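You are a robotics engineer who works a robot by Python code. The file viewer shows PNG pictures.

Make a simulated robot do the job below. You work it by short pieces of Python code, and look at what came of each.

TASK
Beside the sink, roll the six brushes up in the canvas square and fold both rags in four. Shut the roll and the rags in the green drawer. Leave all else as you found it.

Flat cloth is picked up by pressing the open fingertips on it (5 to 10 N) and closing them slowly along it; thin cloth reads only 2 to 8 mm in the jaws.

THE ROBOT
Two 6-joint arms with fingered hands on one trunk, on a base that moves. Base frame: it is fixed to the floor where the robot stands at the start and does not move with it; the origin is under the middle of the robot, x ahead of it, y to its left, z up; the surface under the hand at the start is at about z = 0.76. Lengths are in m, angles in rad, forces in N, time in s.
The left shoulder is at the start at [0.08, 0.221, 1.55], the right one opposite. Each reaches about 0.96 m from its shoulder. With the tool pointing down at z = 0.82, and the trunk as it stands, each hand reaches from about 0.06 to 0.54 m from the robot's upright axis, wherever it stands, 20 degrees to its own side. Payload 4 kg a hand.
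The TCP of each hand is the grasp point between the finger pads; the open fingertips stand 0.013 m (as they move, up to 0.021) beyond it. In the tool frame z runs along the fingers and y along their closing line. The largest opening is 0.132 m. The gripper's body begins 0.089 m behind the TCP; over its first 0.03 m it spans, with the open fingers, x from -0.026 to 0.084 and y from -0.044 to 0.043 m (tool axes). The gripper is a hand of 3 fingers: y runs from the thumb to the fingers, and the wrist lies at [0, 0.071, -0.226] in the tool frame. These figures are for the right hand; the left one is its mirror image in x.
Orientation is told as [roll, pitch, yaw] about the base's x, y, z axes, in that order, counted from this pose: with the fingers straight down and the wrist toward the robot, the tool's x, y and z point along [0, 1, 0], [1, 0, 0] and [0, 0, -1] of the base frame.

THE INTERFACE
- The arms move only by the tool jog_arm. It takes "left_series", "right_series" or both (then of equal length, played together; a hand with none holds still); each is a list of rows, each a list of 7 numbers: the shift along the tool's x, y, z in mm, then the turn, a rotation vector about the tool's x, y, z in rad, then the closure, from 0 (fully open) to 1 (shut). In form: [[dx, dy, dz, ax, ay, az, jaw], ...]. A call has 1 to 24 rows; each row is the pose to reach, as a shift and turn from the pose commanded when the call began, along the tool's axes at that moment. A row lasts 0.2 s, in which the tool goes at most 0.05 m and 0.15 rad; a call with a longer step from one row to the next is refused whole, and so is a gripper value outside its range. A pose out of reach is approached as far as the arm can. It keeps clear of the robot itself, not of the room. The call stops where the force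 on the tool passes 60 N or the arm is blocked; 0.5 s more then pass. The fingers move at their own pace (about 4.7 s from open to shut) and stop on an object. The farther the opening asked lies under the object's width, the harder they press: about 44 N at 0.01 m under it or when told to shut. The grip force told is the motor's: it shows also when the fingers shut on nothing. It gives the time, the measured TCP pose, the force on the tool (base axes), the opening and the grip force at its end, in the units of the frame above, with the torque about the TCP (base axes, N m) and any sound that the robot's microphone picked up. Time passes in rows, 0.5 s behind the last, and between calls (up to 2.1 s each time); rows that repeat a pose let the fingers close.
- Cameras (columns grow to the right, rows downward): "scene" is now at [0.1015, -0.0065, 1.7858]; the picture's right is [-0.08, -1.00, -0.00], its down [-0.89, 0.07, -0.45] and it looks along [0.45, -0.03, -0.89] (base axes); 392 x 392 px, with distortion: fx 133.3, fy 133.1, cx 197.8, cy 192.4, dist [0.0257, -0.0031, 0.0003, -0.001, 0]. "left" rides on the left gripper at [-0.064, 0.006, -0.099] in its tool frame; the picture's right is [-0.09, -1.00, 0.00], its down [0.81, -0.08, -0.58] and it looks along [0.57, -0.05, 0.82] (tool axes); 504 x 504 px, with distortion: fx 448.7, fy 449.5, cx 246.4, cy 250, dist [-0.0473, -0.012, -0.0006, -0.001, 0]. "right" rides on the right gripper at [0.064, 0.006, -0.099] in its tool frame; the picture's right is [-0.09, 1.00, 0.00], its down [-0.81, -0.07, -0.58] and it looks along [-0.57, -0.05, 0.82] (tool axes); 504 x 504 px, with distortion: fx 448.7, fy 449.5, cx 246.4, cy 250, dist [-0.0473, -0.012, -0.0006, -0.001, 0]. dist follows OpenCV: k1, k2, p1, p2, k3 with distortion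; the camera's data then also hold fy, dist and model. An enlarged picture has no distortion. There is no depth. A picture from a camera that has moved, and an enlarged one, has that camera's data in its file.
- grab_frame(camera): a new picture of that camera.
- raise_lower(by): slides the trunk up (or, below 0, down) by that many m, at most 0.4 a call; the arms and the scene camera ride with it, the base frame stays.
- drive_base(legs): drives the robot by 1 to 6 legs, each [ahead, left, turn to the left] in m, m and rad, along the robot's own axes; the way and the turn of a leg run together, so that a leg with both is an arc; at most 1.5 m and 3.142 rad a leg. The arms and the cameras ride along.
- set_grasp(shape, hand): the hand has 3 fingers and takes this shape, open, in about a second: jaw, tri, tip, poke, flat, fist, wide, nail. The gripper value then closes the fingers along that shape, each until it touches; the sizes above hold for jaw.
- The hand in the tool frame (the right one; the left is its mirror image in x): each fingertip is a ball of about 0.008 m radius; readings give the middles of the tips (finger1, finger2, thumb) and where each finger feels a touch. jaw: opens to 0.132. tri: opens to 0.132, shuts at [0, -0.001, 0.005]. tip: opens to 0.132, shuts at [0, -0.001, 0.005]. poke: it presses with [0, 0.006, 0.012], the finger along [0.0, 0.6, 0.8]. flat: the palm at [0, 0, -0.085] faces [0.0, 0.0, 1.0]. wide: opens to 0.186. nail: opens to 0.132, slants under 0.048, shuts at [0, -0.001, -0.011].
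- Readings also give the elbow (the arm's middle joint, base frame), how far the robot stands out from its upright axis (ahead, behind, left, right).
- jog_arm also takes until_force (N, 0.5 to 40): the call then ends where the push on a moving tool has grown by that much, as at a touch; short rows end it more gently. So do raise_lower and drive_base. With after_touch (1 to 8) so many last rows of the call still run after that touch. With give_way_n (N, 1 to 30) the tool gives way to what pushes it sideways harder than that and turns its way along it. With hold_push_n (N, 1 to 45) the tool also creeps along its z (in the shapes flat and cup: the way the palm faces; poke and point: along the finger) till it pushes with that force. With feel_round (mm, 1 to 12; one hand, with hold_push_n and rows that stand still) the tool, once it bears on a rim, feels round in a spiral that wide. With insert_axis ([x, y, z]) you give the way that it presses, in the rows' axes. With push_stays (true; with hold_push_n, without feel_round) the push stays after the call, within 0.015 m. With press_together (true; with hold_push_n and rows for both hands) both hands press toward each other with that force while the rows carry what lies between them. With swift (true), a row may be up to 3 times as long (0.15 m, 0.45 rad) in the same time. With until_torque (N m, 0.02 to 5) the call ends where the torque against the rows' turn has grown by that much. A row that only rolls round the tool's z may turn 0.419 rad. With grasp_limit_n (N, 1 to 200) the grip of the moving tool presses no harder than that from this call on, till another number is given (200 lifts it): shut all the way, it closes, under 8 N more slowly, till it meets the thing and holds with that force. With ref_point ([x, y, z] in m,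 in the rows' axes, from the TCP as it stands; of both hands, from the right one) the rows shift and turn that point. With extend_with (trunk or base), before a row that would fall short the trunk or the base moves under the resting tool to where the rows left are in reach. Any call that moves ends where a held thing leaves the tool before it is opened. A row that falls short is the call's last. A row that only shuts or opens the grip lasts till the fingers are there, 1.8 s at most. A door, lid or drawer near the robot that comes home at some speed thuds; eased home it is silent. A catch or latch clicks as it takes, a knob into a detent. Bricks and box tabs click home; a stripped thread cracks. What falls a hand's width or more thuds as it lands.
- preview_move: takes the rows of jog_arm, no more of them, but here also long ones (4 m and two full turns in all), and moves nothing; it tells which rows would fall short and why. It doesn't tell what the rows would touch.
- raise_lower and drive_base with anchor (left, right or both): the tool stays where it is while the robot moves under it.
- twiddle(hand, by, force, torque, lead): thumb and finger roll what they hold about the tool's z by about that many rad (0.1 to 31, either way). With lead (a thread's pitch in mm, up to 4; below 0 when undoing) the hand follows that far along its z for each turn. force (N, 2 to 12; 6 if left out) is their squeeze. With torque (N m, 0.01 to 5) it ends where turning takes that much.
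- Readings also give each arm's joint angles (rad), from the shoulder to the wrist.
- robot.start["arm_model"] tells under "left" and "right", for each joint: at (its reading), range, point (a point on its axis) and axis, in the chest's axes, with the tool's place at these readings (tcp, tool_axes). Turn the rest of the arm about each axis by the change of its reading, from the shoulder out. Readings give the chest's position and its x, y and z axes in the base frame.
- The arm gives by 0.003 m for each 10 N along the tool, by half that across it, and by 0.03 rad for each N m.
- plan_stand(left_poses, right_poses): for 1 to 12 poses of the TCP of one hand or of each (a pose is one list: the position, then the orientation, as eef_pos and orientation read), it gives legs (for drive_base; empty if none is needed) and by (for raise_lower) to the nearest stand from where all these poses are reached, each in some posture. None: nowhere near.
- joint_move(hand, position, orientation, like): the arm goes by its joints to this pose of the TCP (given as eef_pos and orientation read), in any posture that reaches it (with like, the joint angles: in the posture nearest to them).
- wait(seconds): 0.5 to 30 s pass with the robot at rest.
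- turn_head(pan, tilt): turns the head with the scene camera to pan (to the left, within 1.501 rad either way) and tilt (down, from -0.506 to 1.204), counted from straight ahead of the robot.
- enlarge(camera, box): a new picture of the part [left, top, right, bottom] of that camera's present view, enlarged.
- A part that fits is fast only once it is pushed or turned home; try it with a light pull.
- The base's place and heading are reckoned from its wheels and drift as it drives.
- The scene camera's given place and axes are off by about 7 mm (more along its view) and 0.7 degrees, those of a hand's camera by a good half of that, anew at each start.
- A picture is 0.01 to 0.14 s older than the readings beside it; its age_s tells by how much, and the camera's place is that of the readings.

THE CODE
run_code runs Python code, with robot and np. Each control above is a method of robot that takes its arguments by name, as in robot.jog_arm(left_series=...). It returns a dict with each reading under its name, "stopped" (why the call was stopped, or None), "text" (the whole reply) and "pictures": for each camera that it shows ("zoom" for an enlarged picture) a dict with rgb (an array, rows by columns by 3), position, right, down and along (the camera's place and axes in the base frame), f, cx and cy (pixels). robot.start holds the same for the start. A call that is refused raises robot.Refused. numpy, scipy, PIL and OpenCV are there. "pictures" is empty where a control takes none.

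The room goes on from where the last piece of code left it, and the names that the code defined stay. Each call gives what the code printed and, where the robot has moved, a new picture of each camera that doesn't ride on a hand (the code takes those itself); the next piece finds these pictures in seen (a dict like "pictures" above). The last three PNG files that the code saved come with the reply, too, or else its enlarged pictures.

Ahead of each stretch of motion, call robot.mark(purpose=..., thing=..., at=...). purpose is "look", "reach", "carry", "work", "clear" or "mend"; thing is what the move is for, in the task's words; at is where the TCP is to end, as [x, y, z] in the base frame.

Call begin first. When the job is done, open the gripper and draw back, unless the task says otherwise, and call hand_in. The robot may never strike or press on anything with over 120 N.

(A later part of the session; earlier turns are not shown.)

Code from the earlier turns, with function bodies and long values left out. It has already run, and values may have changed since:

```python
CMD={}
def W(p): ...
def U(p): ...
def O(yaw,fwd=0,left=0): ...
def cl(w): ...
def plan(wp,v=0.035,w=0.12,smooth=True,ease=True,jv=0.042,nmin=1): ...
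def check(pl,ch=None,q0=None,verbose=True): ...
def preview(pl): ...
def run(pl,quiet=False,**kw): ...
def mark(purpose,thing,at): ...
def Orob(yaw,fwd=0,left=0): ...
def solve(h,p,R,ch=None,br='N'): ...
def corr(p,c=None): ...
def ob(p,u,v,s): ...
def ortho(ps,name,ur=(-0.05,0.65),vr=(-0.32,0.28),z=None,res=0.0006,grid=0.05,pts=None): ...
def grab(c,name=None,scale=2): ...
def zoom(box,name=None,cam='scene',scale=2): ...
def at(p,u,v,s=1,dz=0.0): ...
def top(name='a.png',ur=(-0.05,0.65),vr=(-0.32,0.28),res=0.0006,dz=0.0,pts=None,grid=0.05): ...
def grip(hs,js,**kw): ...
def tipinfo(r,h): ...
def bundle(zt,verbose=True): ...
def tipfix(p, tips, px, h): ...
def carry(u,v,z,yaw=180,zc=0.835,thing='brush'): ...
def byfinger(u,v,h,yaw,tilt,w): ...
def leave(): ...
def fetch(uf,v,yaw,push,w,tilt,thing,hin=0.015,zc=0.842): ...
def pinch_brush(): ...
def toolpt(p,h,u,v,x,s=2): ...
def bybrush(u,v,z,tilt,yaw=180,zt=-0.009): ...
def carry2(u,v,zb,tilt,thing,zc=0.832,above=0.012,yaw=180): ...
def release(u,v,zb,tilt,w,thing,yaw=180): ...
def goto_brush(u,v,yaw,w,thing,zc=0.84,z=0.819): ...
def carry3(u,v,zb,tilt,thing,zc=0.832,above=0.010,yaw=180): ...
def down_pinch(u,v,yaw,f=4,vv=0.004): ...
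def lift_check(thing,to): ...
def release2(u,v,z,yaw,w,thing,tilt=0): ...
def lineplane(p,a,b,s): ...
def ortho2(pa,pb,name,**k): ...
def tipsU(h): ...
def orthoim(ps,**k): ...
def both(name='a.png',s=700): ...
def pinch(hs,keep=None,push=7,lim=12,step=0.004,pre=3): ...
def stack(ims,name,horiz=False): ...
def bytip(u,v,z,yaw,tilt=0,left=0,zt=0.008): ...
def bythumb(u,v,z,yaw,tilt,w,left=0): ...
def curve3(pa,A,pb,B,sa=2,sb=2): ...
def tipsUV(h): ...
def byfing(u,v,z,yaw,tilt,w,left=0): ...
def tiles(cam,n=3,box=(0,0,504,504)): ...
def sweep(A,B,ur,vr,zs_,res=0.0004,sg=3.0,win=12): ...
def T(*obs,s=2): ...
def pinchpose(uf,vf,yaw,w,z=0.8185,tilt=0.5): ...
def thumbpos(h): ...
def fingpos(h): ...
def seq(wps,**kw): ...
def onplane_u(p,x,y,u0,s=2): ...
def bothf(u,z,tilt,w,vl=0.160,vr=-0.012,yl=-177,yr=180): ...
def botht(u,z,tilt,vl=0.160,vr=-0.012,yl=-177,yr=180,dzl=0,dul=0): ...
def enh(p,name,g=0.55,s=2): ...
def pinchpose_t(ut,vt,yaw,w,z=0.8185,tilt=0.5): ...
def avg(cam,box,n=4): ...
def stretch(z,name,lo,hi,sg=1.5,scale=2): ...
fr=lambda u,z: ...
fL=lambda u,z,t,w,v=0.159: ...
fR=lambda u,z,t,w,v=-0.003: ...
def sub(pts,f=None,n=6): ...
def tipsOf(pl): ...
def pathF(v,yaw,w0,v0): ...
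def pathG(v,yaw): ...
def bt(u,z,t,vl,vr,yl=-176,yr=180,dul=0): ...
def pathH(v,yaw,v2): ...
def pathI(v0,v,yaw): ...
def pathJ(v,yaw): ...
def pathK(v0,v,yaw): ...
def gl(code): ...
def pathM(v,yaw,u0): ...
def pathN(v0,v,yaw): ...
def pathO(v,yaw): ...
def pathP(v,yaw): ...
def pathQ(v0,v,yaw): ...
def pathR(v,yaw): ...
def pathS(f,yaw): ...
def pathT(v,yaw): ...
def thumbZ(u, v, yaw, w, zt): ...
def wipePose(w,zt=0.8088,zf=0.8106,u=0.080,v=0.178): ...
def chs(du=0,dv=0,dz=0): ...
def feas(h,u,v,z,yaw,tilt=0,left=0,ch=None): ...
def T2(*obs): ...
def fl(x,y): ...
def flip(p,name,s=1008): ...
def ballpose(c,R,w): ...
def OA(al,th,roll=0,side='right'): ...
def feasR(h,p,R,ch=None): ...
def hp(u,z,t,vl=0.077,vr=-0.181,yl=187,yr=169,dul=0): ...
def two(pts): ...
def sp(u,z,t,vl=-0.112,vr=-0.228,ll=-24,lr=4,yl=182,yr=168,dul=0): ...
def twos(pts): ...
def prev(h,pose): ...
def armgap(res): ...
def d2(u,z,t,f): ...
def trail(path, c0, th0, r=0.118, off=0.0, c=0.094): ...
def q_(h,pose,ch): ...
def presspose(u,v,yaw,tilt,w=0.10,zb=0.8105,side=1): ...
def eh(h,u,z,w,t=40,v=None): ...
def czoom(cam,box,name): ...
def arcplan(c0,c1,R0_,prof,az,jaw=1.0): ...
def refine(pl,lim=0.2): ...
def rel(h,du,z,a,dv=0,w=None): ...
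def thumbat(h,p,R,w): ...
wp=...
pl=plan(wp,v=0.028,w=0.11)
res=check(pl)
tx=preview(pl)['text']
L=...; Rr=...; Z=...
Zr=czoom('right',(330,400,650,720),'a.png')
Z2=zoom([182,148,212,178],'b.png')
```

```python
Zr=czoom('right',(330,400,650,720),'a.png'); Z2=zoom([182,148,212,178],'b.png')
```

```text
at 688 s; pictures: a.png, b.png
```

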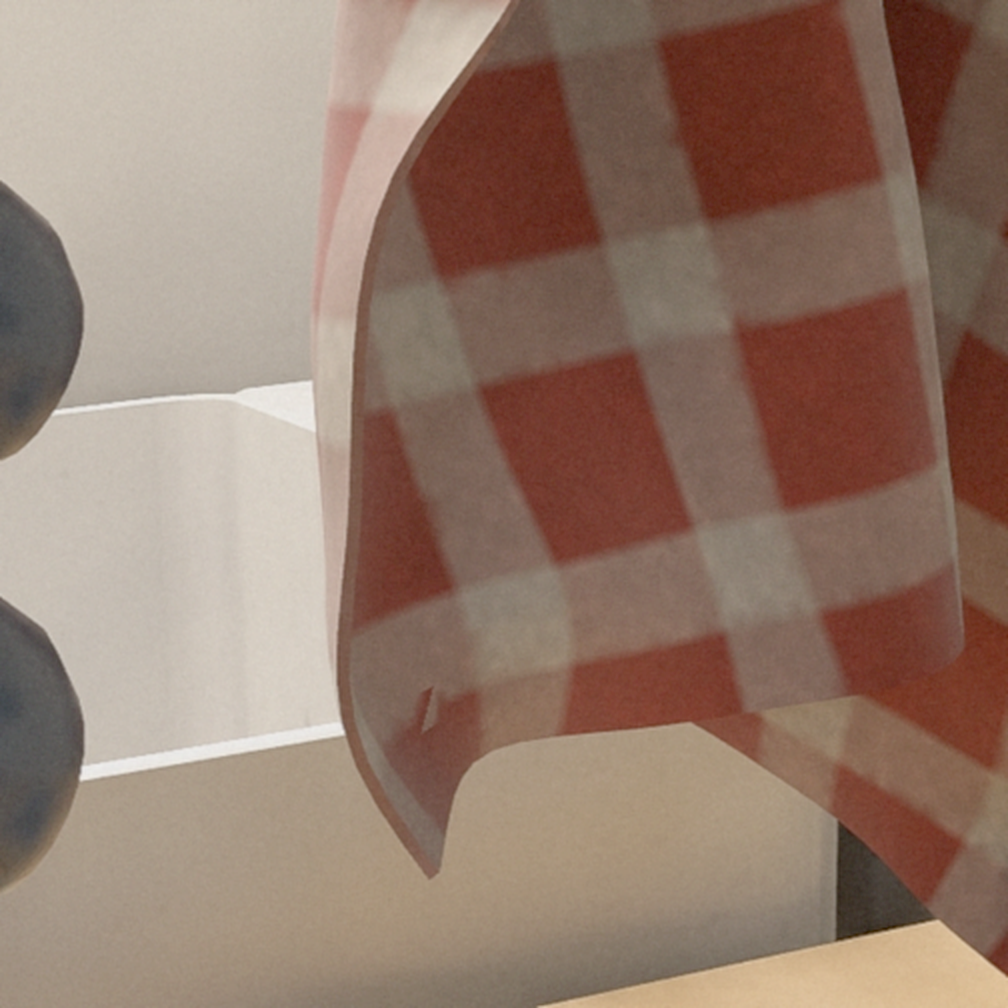

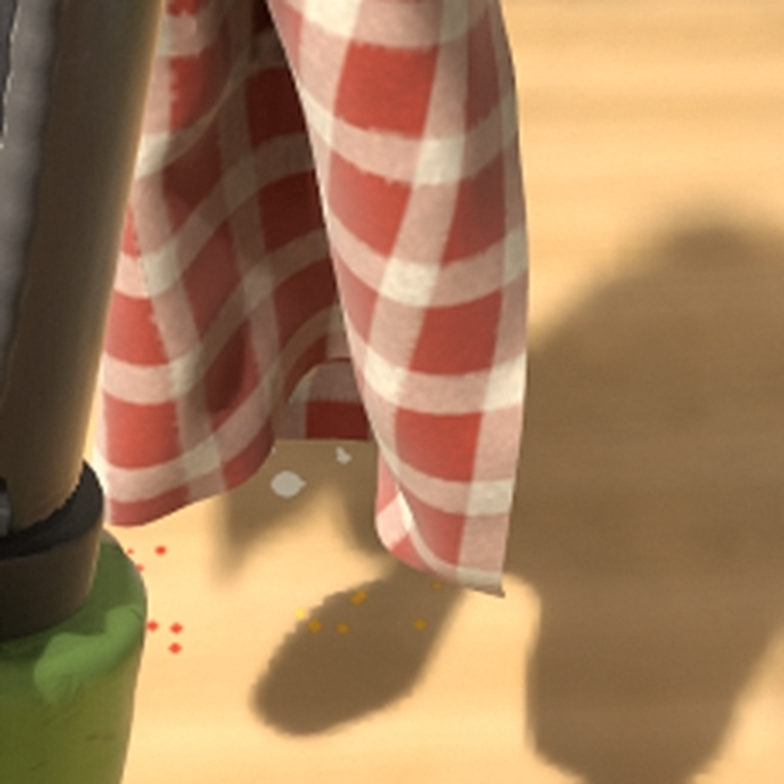

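```python
print(T2((Zr,*fl(433,877),2),(Z2,503,595,2)))
curve3(Zr,[fl(345,720),fl(350,530),fl(368,290),fl(400,180)],Z2,[(503,595),(507,540),(512,490),(522,380),(526,265),(522,135)])
curve3(Zr,[fl(450,815),fl(470,765),fl(510,745),fl(570,735)],Z2,[(503,595),(460,585),(420,570),(385,548),(375,510),(378,450)])
print(T2((Zr,*fl(520,610),2),(Z2,395,520,2)))
for az in (75,85,95):
    print(az,[feasR('right',[0.28,-0.05,0.955],OA(az,th)) for th in (55,62,70)])
```

```text
(array([ 0.283 , -0.0681,  0.9345]), [[0.1, 0.1], [-0.1, -0.0]])
(662, 287) [([0.2764, -0.0673, 0.9495], [504.0, 580.0], np.float64(0.3))]
(657, 477) [([0.2781, -0.0679, 0.966], [508.0, 530.0], np.float64(0.3))]
(639, 717) [([0.281, -0.069, 0.9864], [514.0, 463.0], np.float64(0.4))]
(607, 827) [([0.2844, -0.0698, 0.9954], [518.0, 425.0], np.float64(0.2))]
(557, 192) [([0.2908, -0.0508, 0.9345], [427.0, 573.0], np.float64(0.2))]
(537, 242) [([0.296, -0.0426, 0.9366], [390.0, 551.0], np.float64(0.2))]
(497, 262) [([0.3009, -0.0408, 0.9374], [381.0, 533.0], np.float64(0.2))]
(437, 272) [([0.3076, -0.0399, 0.9371], [375.0, 511.0], np.float64(0.2))]
(array([ 0.2991, -0.0442,  0.9496]), [[12.2, -10.9], [0.5, -6.9]])
75 [(0.42, 1.84), (0.35, 1.8), (0.23, 1.73)]
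85 [(0.21, 1.75), (0.15, 1.69), (0.06, 1.62)]
95 [(0.04, 1.63), (-0.0, 1.57), (-0.06, 1.49)]
at 688 s; pictures: none, as the robot has not moved
```

```python
Rg=OA(72,62)
mark('reach','first corner of the red rag',W([0.2805,-0.0535,0.951]))
pl=plan({'right':[ballpose([0.258,-0.135,0.968],OA(72,56),0.043),ballpose([0.267,-0.095,0.953],Rg,0.038)]},v=0.022); res=check(pl); print(np.round(U(res['right'][-1][4]),3))
run(pl)
Rr=grab('right'); flip(Rr,'a.png'); Z2=zoom([185,148,220,183],'b.png')
```

```text
right 5 rows; maxerr 0.0000 bad [] maxdq 0.09 minmargin 0.30 qend [ 0.11 -0.01  0.    1.86  0.77 -0.88 -2.7 ] elbow zmin 1.00
[ 0.137 -0.266  1.061]
right joints allow a turn about the tool's z of: [1.745, -0.175]
right uvz [ 0.2663 -0.1006  0.9551] rpy [-6.22e+01 -1.00e-01  1.62e+02] F [-1.5, 3.7, -1.4] w 0.0381 g 0.0 q [0.119, -0.016, 0.0, 1.866, 0.777, -0.888, -2.705]
t 689.9 stopped None chest [0.0209, -0.1389, 1.3797]
at 690 s; pictures: scene, a.png, b.png
```

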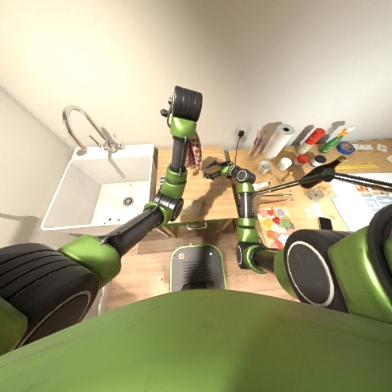

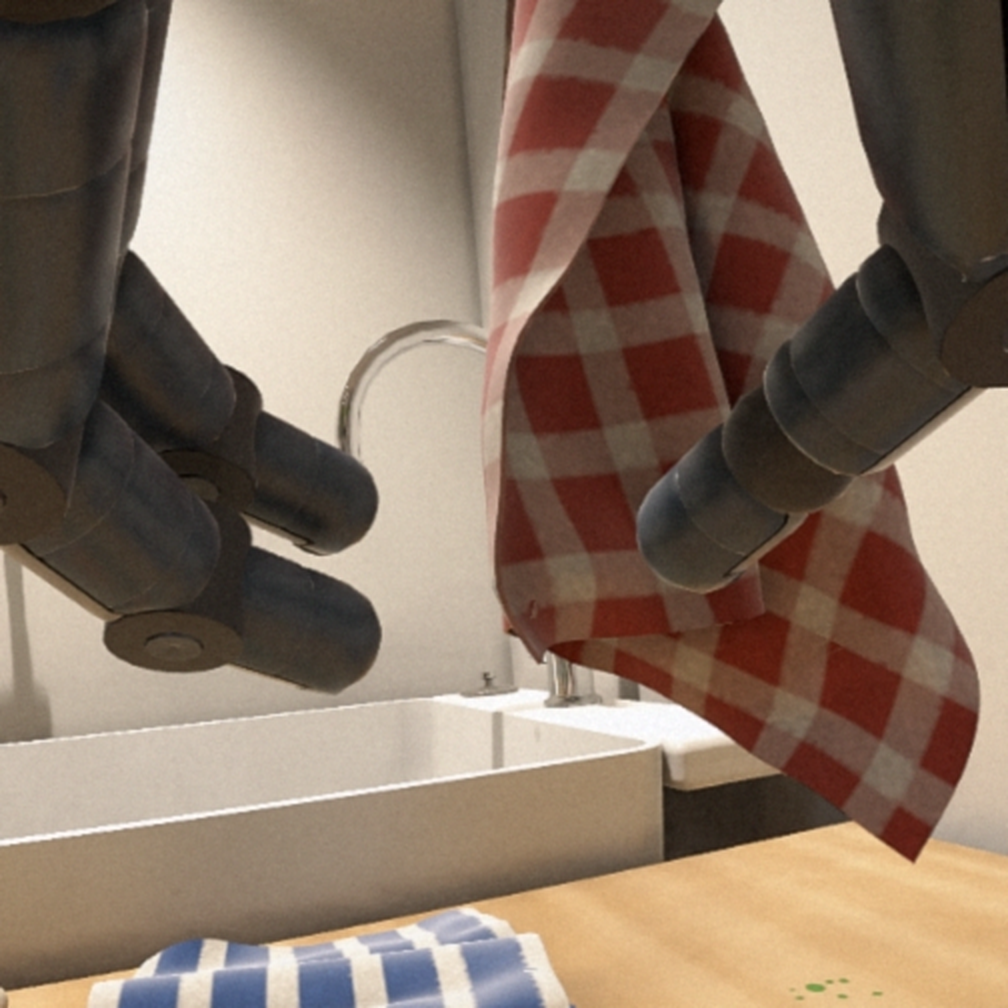

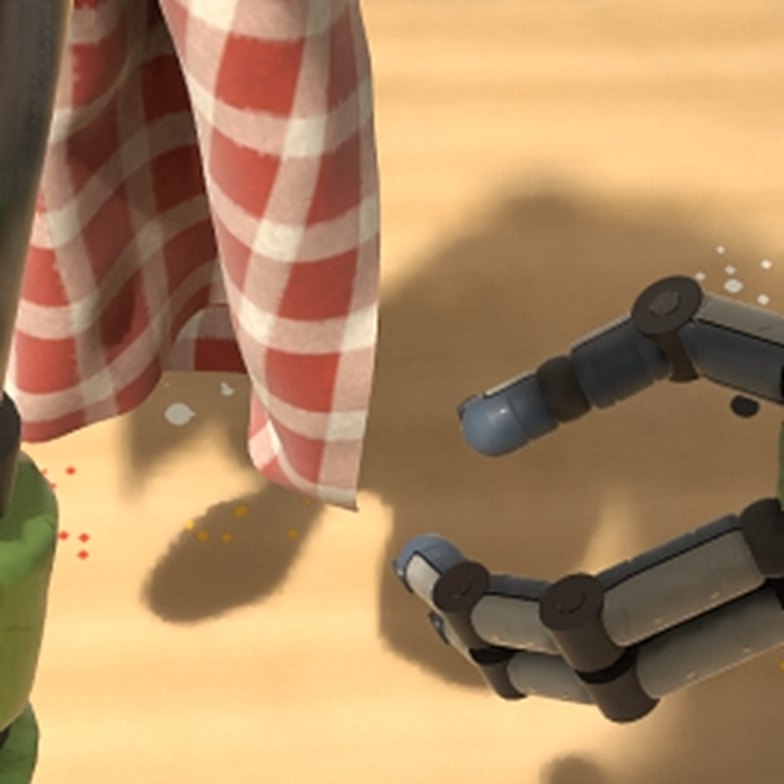

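```python
print(T2((Rr,*fl(540,663),2),(Z2,357,510,2)))
pl=plan({'right':[ballpose([0.2755,-0.07,0.9515],Rg,0.034),ballpose([0.281,-0.0525,0.9515],Rg,0.024)]},v=0.016); res=check(pl)
run(pl,quiet=True)
Rr=grab('right'); flip(Rr,'a.png'); Z2=zoom([185,148,220,183],'b.png')
```

```text
(array([ 0.2833, -0.0662,  0.9343]), [[0.3, -0.3], [0.1, -0.3]])
right 5 rows; maxerr 0.0002 bad [] maxdq 0.04 minmargin 0.31 qend [ 0.    0.02  0.    1.82  0.67 -0.8  -2.6 ] elbow zmin 1.00
right joints allow a turn about the tool's z of: [1.92, -0.175]
at 692 s; pictures: scene, a.png, b.png
```

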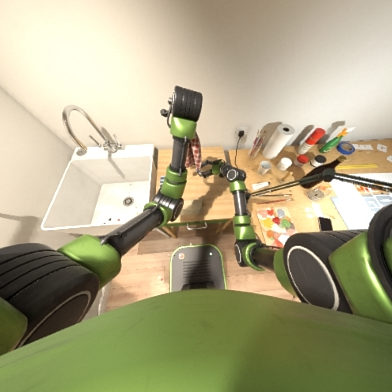

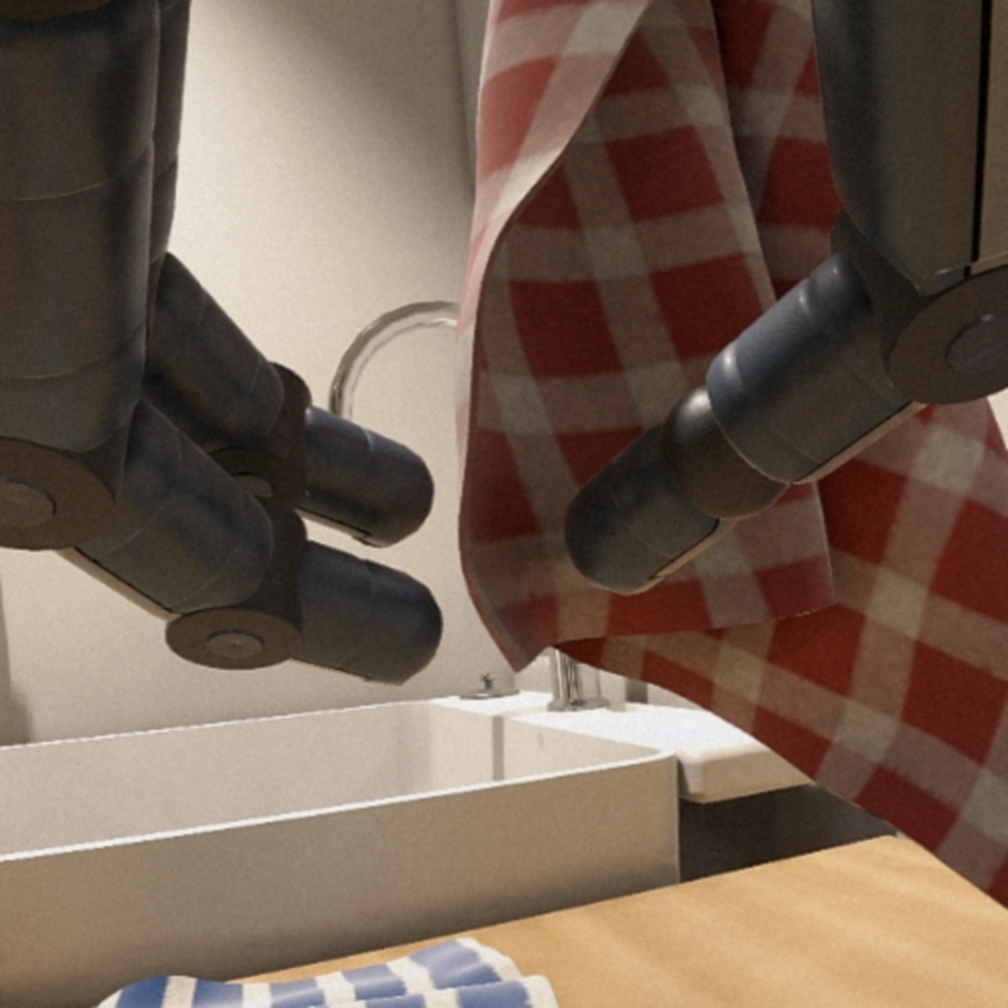

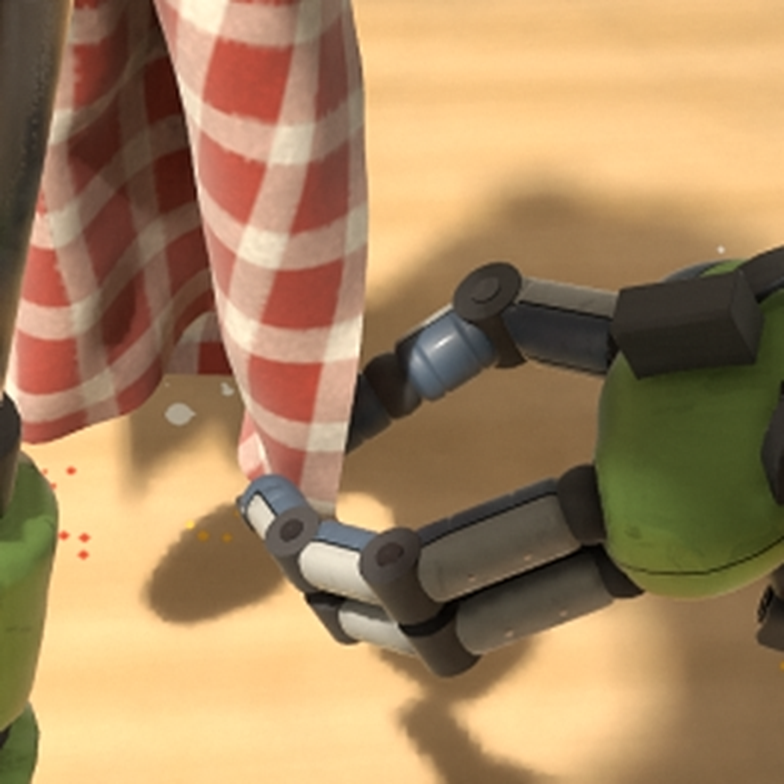

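```python
c=np.array([0.281,-0.0525,0.9515]); d=np.array([0.005,0.001,0])
pl={'right':[ballpose(c+d*f,Rg,w) for f,w in [(0.3,0.018),(0.6,0.012),(0.9,0.005),(1,0),(1,0),(1,0)]]}
r=run(pl,grasp_limit_n=12); tipinfo(r,'right')
Rr=grab('right'); flip(Rr,'a.png'); Z2=zoom([185,148,220,183],'b.png')
```

```text
right joints allow a turn about the tool's z of: [1.92, -0.175]
right uvz [ 0.2852 -0.0568  0.9534] rpy [-6.22e+01 -1.00e-01  1.62e+02] F [-1.9, 4.4, -2.3] w 0.0 g 12.3 q [0.002, 0.024, 0.0, 1.815, 0.675, -0.805, -2.599]
t 694.1 stopped None chest [0.021, -0.1388, 1.3797]
right tips z-ZT [0.1399, 0.1612, 0.1511] tool [[0.012, 0.0036, 0.0061], [-0.0123, 0.0062, 0.0067], [0.0002, -0.0056, 0.0045]] touch None meanF [-2.01, 4.26, -2.07]
at 694 s; pictures: scene, a.png, b.png
```

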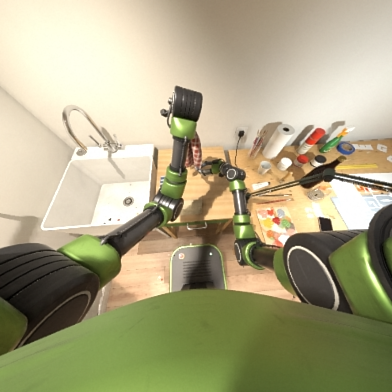

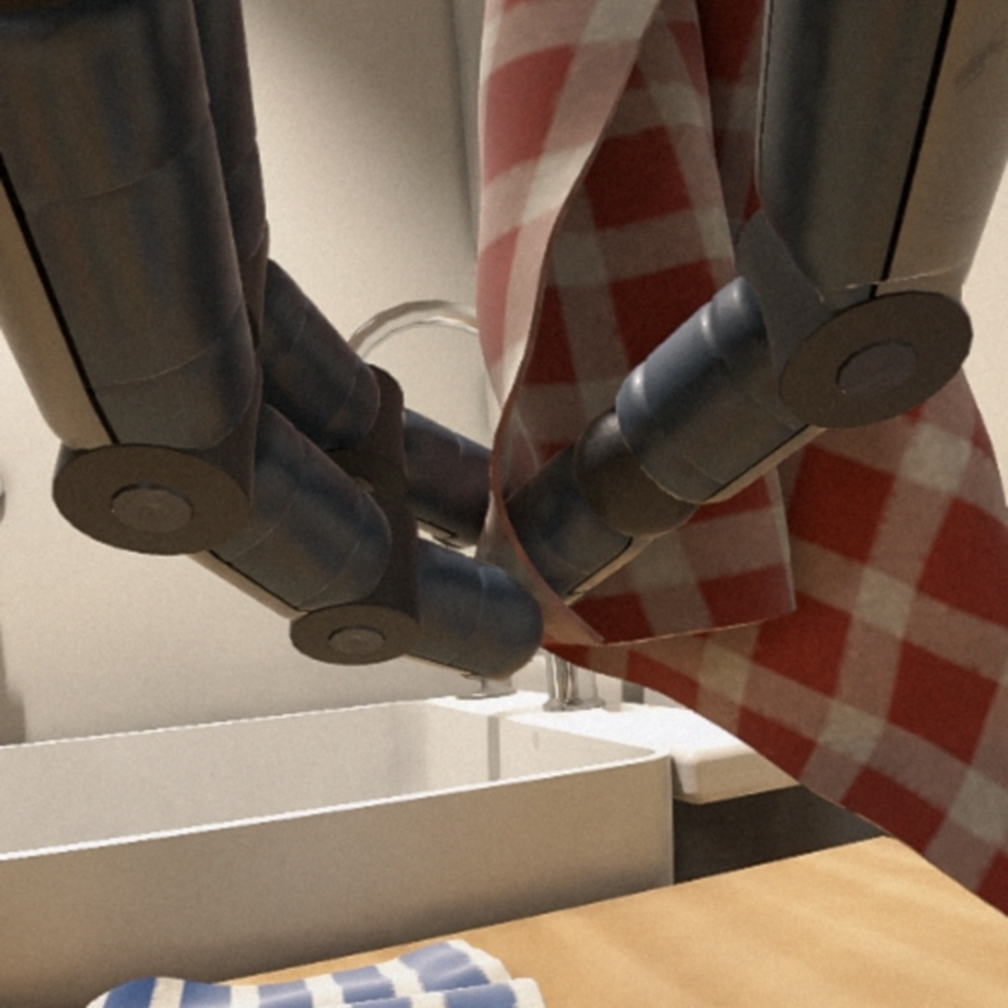

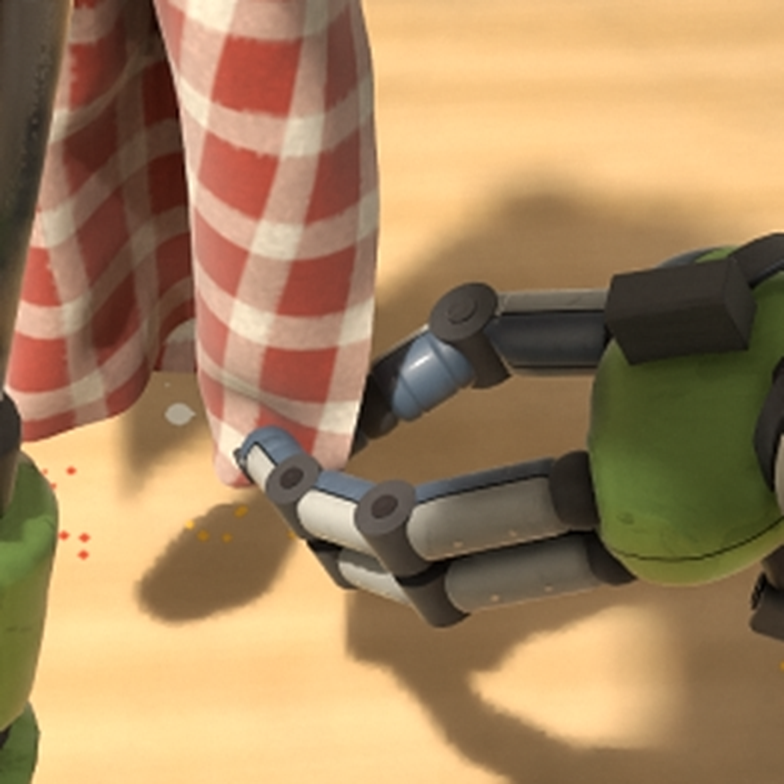

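```python
wp={'left':[(W([0.36,0.03,1.17]),O(189,22,-8),1.0),(W([0.372,0.055,1.09]),O(189,16,-22),1.0),(W([0.372,0.02,1.005]),O(187,9,-40),1.0),(W([0.362,-0.045,0.96]),O(184,5,-52),1.0)],
    'right':[(W([0.295,-0.10,1.01]),OA(68,48),1.0),(W([0.305,-0.135,1.11]),O(162,20,20),1.0),(W([0.315,-0.13,1.185]),O(164,23,4),1.0),(W([0.32,-0.125,1.195]),O(165,23),1.0)]}
pl=plan(wp,v=0.026,w=0.11); res=check(pl); print(armgap(res)); tx=preview(pl)['text']; print(tx[:30])
print([round(float(np.linalg.norm(a[0]-b[0])),3) for a,b in zip(pl['left'],pl['right'])]); print([np.round(U(o[4]),2).tolist() for o in res['right']][::3])
if tx.startswith('every'):
    mark('work','red rag: hang it from its corner',wp['right'][-1][0])
    run(pl)
    Rr=grab('right'); flip(Rr,'c.png'); L=grab('left'); flip(L,'a.png'); Z=zoom([160,100,260,200],'b.png')
```

```text
left 15 rows; maxerr 0.0000 bad [] maxdq 0.10 minmargin 0.24 qend [-0.18  0.38  0.    1.45  0.57 -0.87 -2.68] elbow zmin 1.05
right 15 rows; maxerr 0.0001 bad [] maxdq 0.12 minmargin 0.17 qend [-0.28  0.57  0.    2.12 -0.41 -1.64 -2.83] elbow zmin 1.01
min wrist dist 0.322
0.246
every row is in reach
left fingertips at the last pose, as now bent (base frame): [[0.686, -0.097, 0.946], [0.688, -0.113, 0.965], [0.697, -0.102, 0.957]]
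right fingertips at the last pose, as now bent (base frame): [[0.659, -0.196, 1.186], [0.66, -0.172, 1.187], [0.669, -0.186, 1.192]]
every row is in reach
left fin
[0.255, 0.238, 0.222, 0.207, 0.199, 0.197, 0.2, 0.204, 0.212, 0.224, 0.238, 0.246, 0.25, 0.252, 0.252]
[[0.16, -0.23, 1.08], [0.17, -0.23, 1.18], [0.16, -0.2, 1.28], [0.16, -0.15, 1.35], [0.17, -0.11, 1.37]]
left joints allow a turn about the tool's z of: [0.175, -2.269] | right joints allow a turn about the tool's z of: [0.873, -0.175]
left uvz [ 0.3602 -0.0443  0.9595] rpy [  52.4    1.4 -175.6] F [-0.3, -1.2, -0.6] w 0.0 g 14.3 q [-0.176, 0.365, 0.0, 1.477, 0.578, -0.876, -2.681]
right uvz [ 0.3217 -0.1268  1.1947] rpy [ -6.2  22.2 163.6] F [-0.7, 1.6, -0.9] w 0.0 g 12.0 q [-0.283, 0.571, 0.0, 2.128, -0.417, -1.646, -2.831]
t 698.2 stopped None chest [0.0214, -0.1377, 1.3797]
at 699 s; pictures: scene, c.png, a.png, b.png
```

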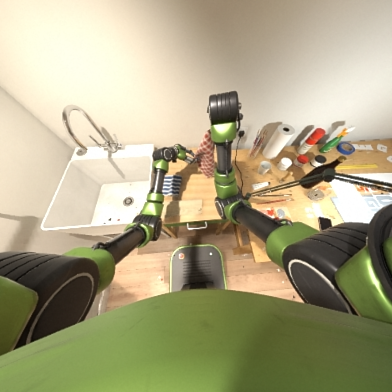

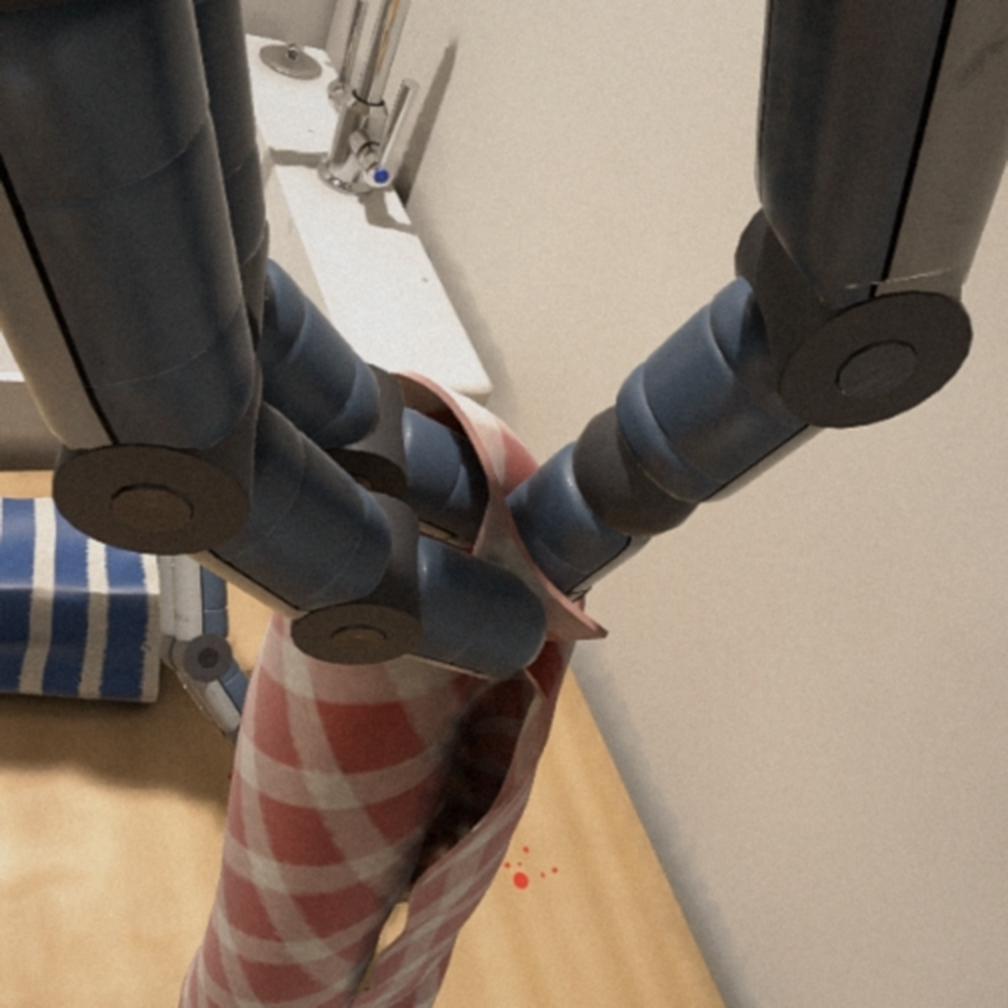

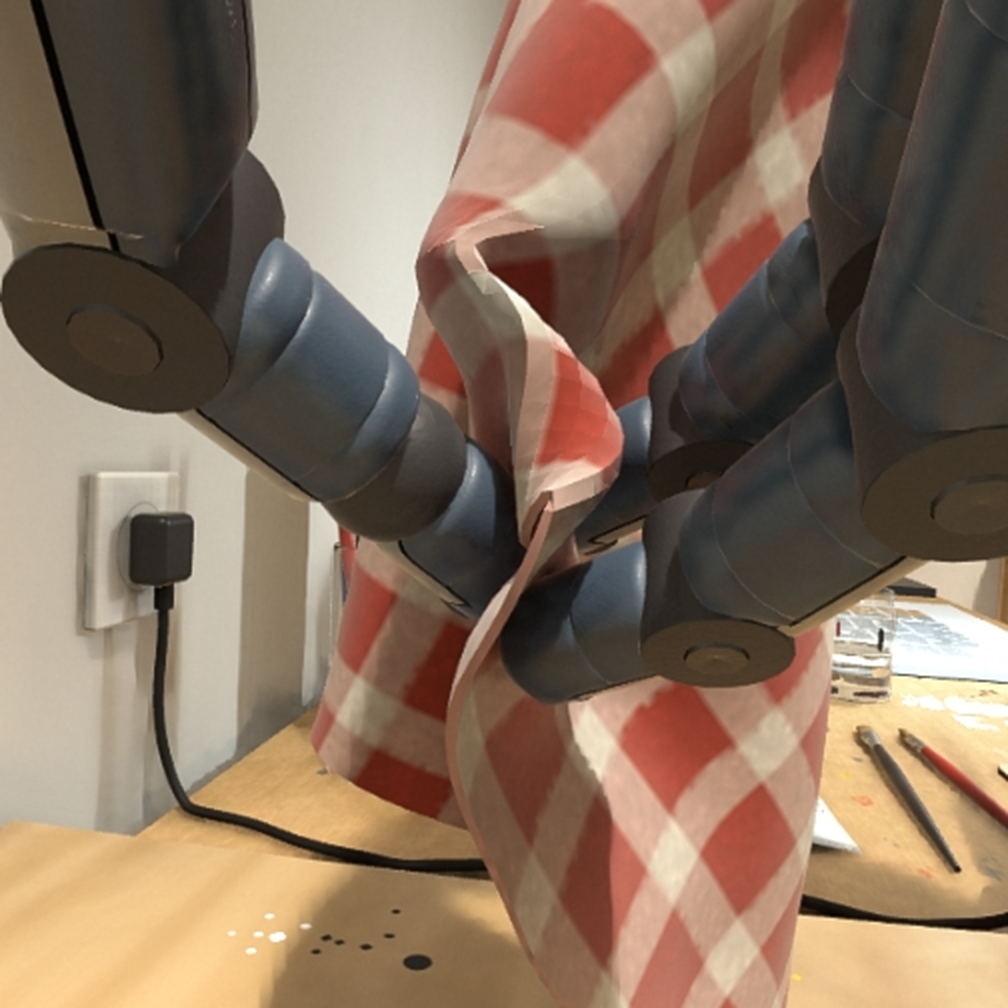

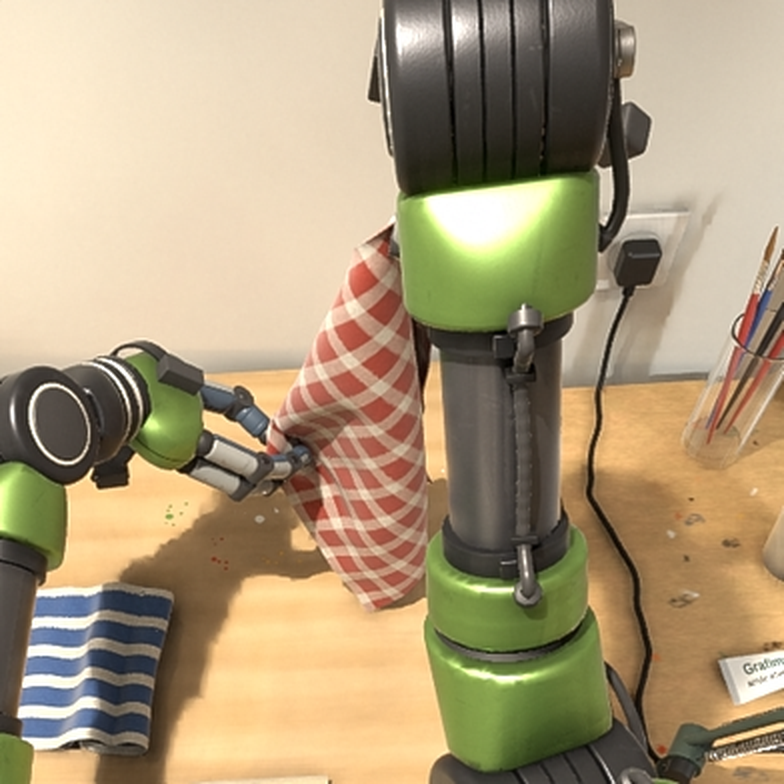

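```python
Rl=CMD['left'][1]
pl=plan({'left':[(W([0.364,-0.043,0.958]),Rl,cl(0.02)),(W([0.368,-0.015,0.955]),Rl,cl(0.04)),(W([0.372,0.035,0.95]),O(184,5,-55),cl(0.045))]},v=0.02); check(pl)
mark('clear','red rag',W([0.372,0.035,0.95]))
run(pl)
L=grab('left'); flip(L,'a.png'); Rr=grab('right'); flip(Rr,'c.png'); Z=zoom([175,130,235,190],'b.png')
```

```text
left 11 rows; maxerr 0.0002 bad [] maxdq 0.07 minmargin 0.12 qend [-0.01  0.38  0.    1.4   0.79 -0.92 -2.88] elbow zmin 1.04
left joints allow a turn about the tool's z of: [0.0, -2.269]
left uvz [0.3706 0.0353 0.9498] rpy [  55.6    1.2 -175.5] F [-0.1, -0.2, -0.9] w 0.0438 g 0.1 q [-0.005, 0.363, 0.0, 1.421, 0.799, -0.925, -2.883]
t 702.6 stopped None chest [0.0215, -0.1374, 1.3797]
at 704 s; pictures: scene, a.png, c.png, b.png
```

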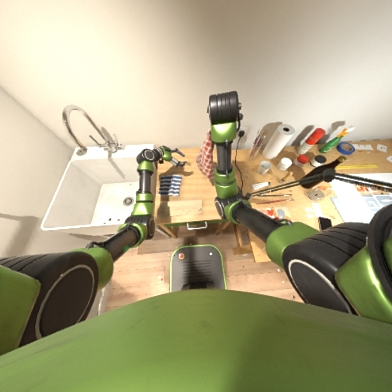

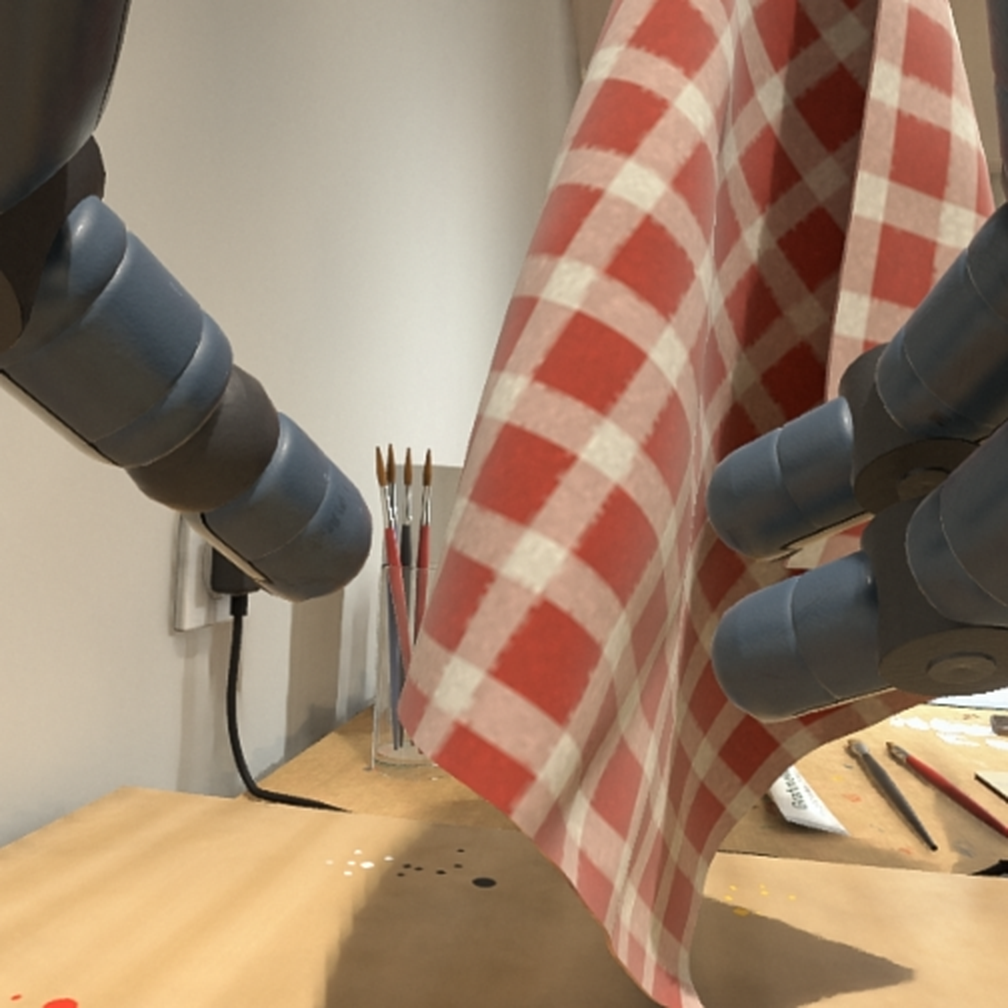

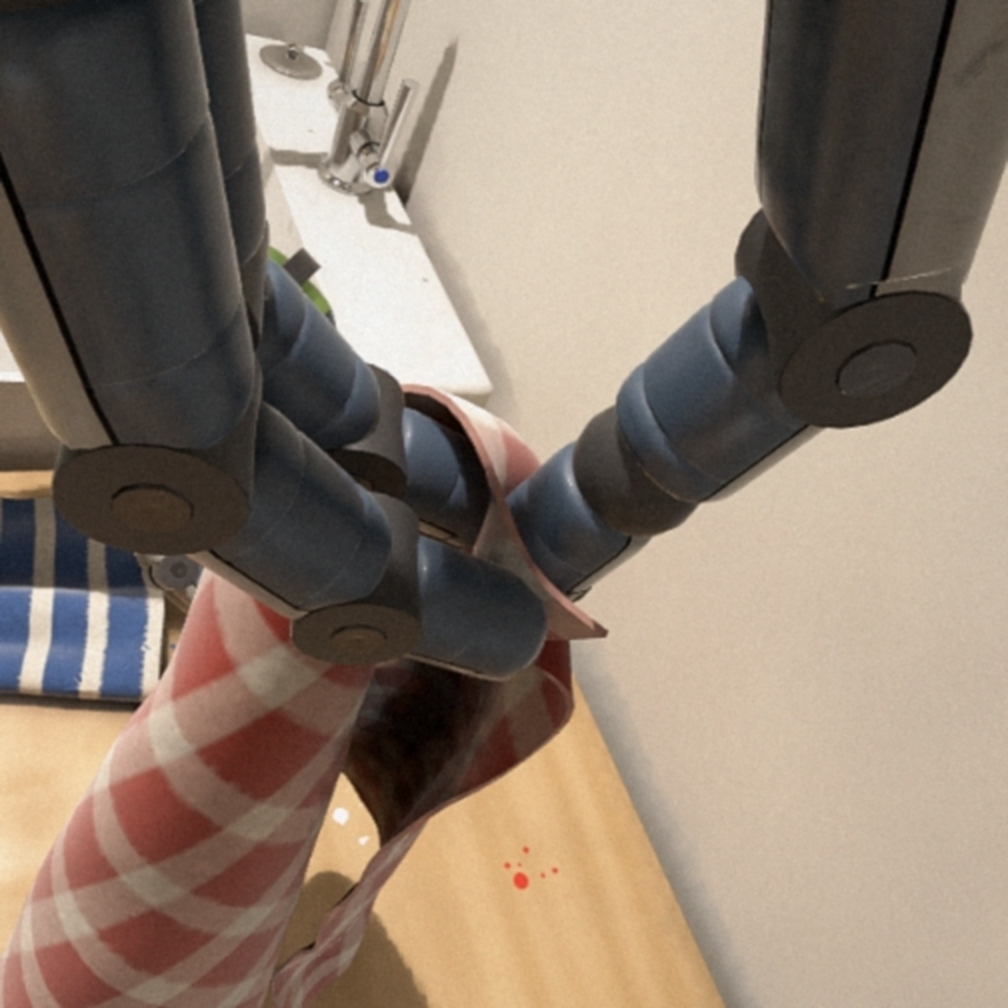

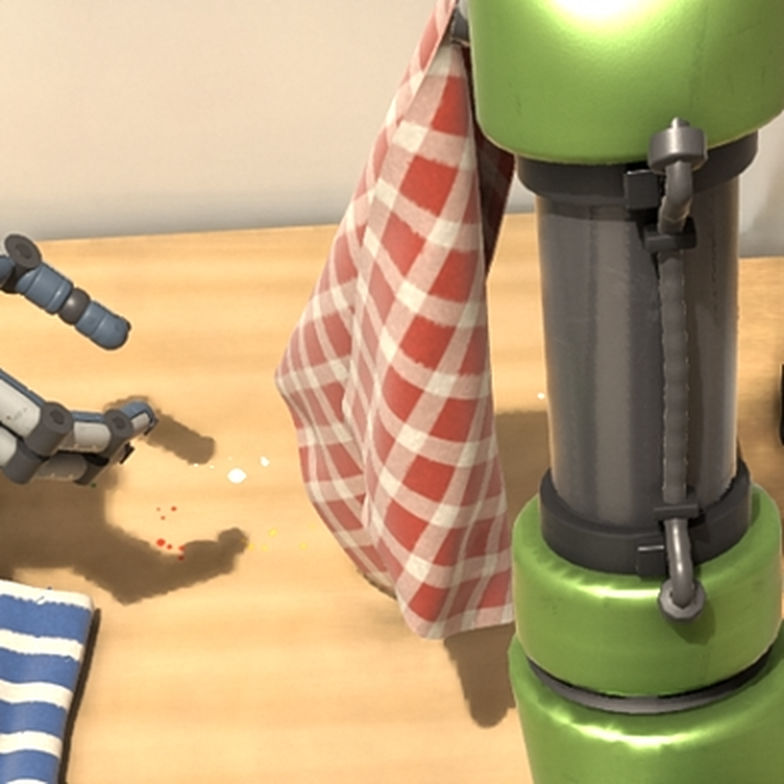

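```python
Zt=zoom([198,118,222,142],'a.png'); czoom('right',(250,330,700,780),'b.png'); L=grab('left'); flip(L,'c.png')
```

```text
at 706 s; pictures: a.png, b.png, c.png
```

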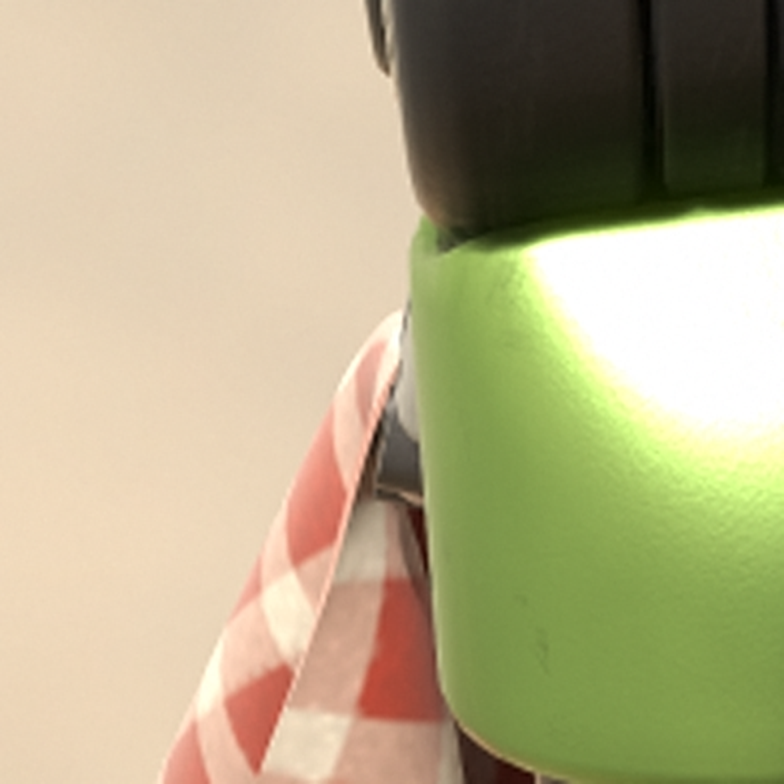

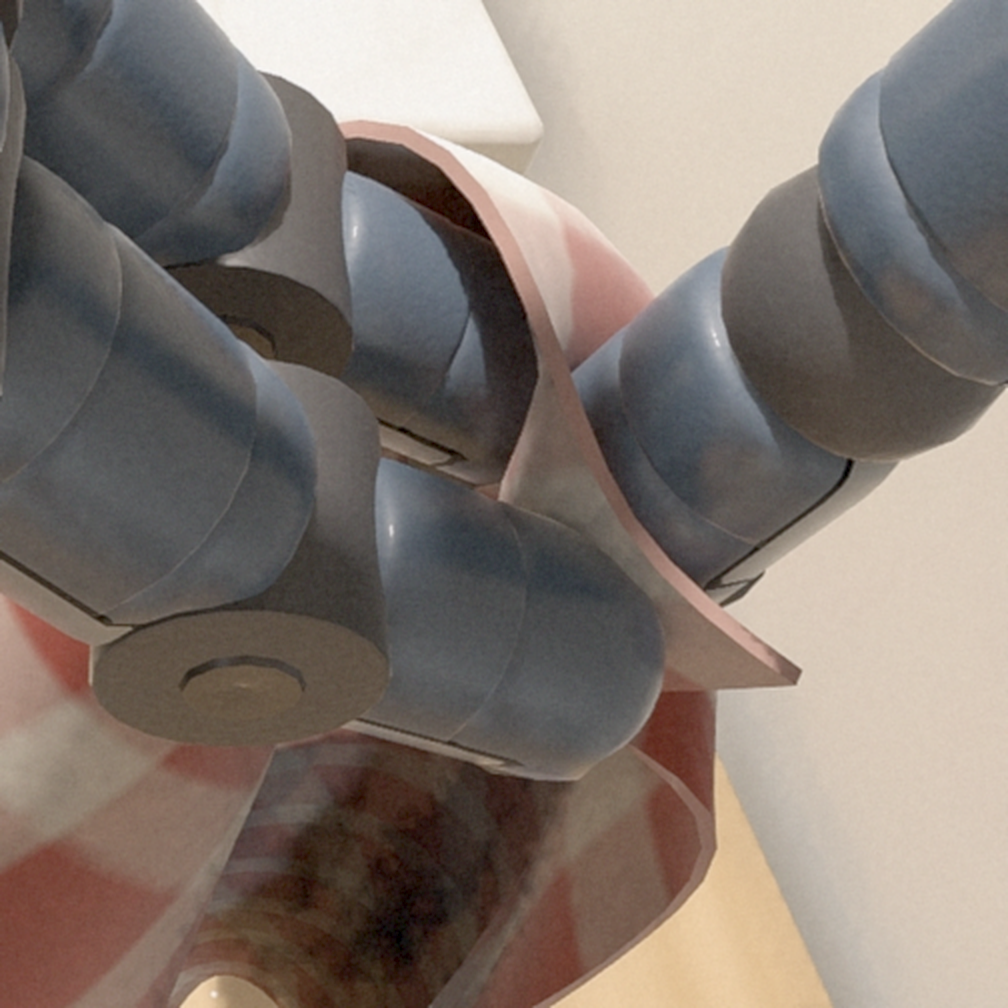

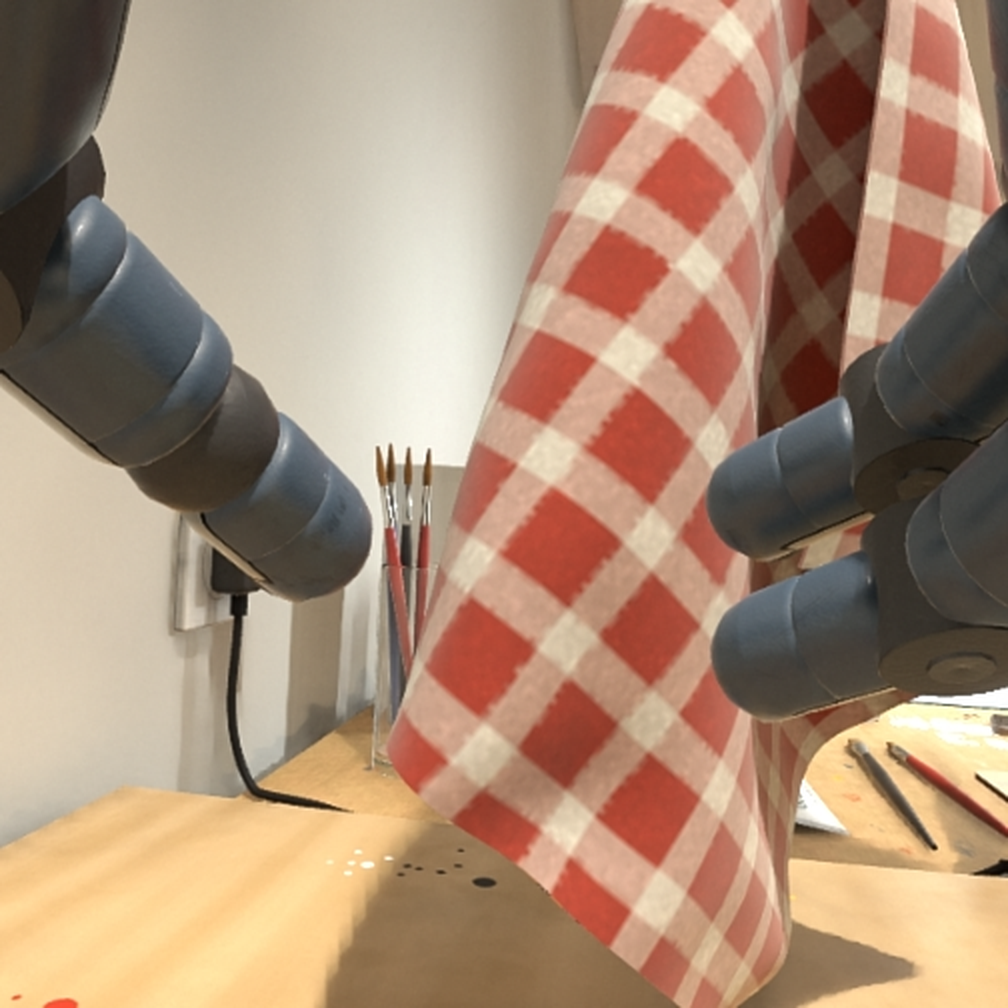

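```python
Z2=zoom([190,145,225,185],'b.png'); ZL=czoom('left',(700,330,1000,630),'a.png'); L=grab('left')
```

```text
at 706 s; pictures: b.png, a.png
```

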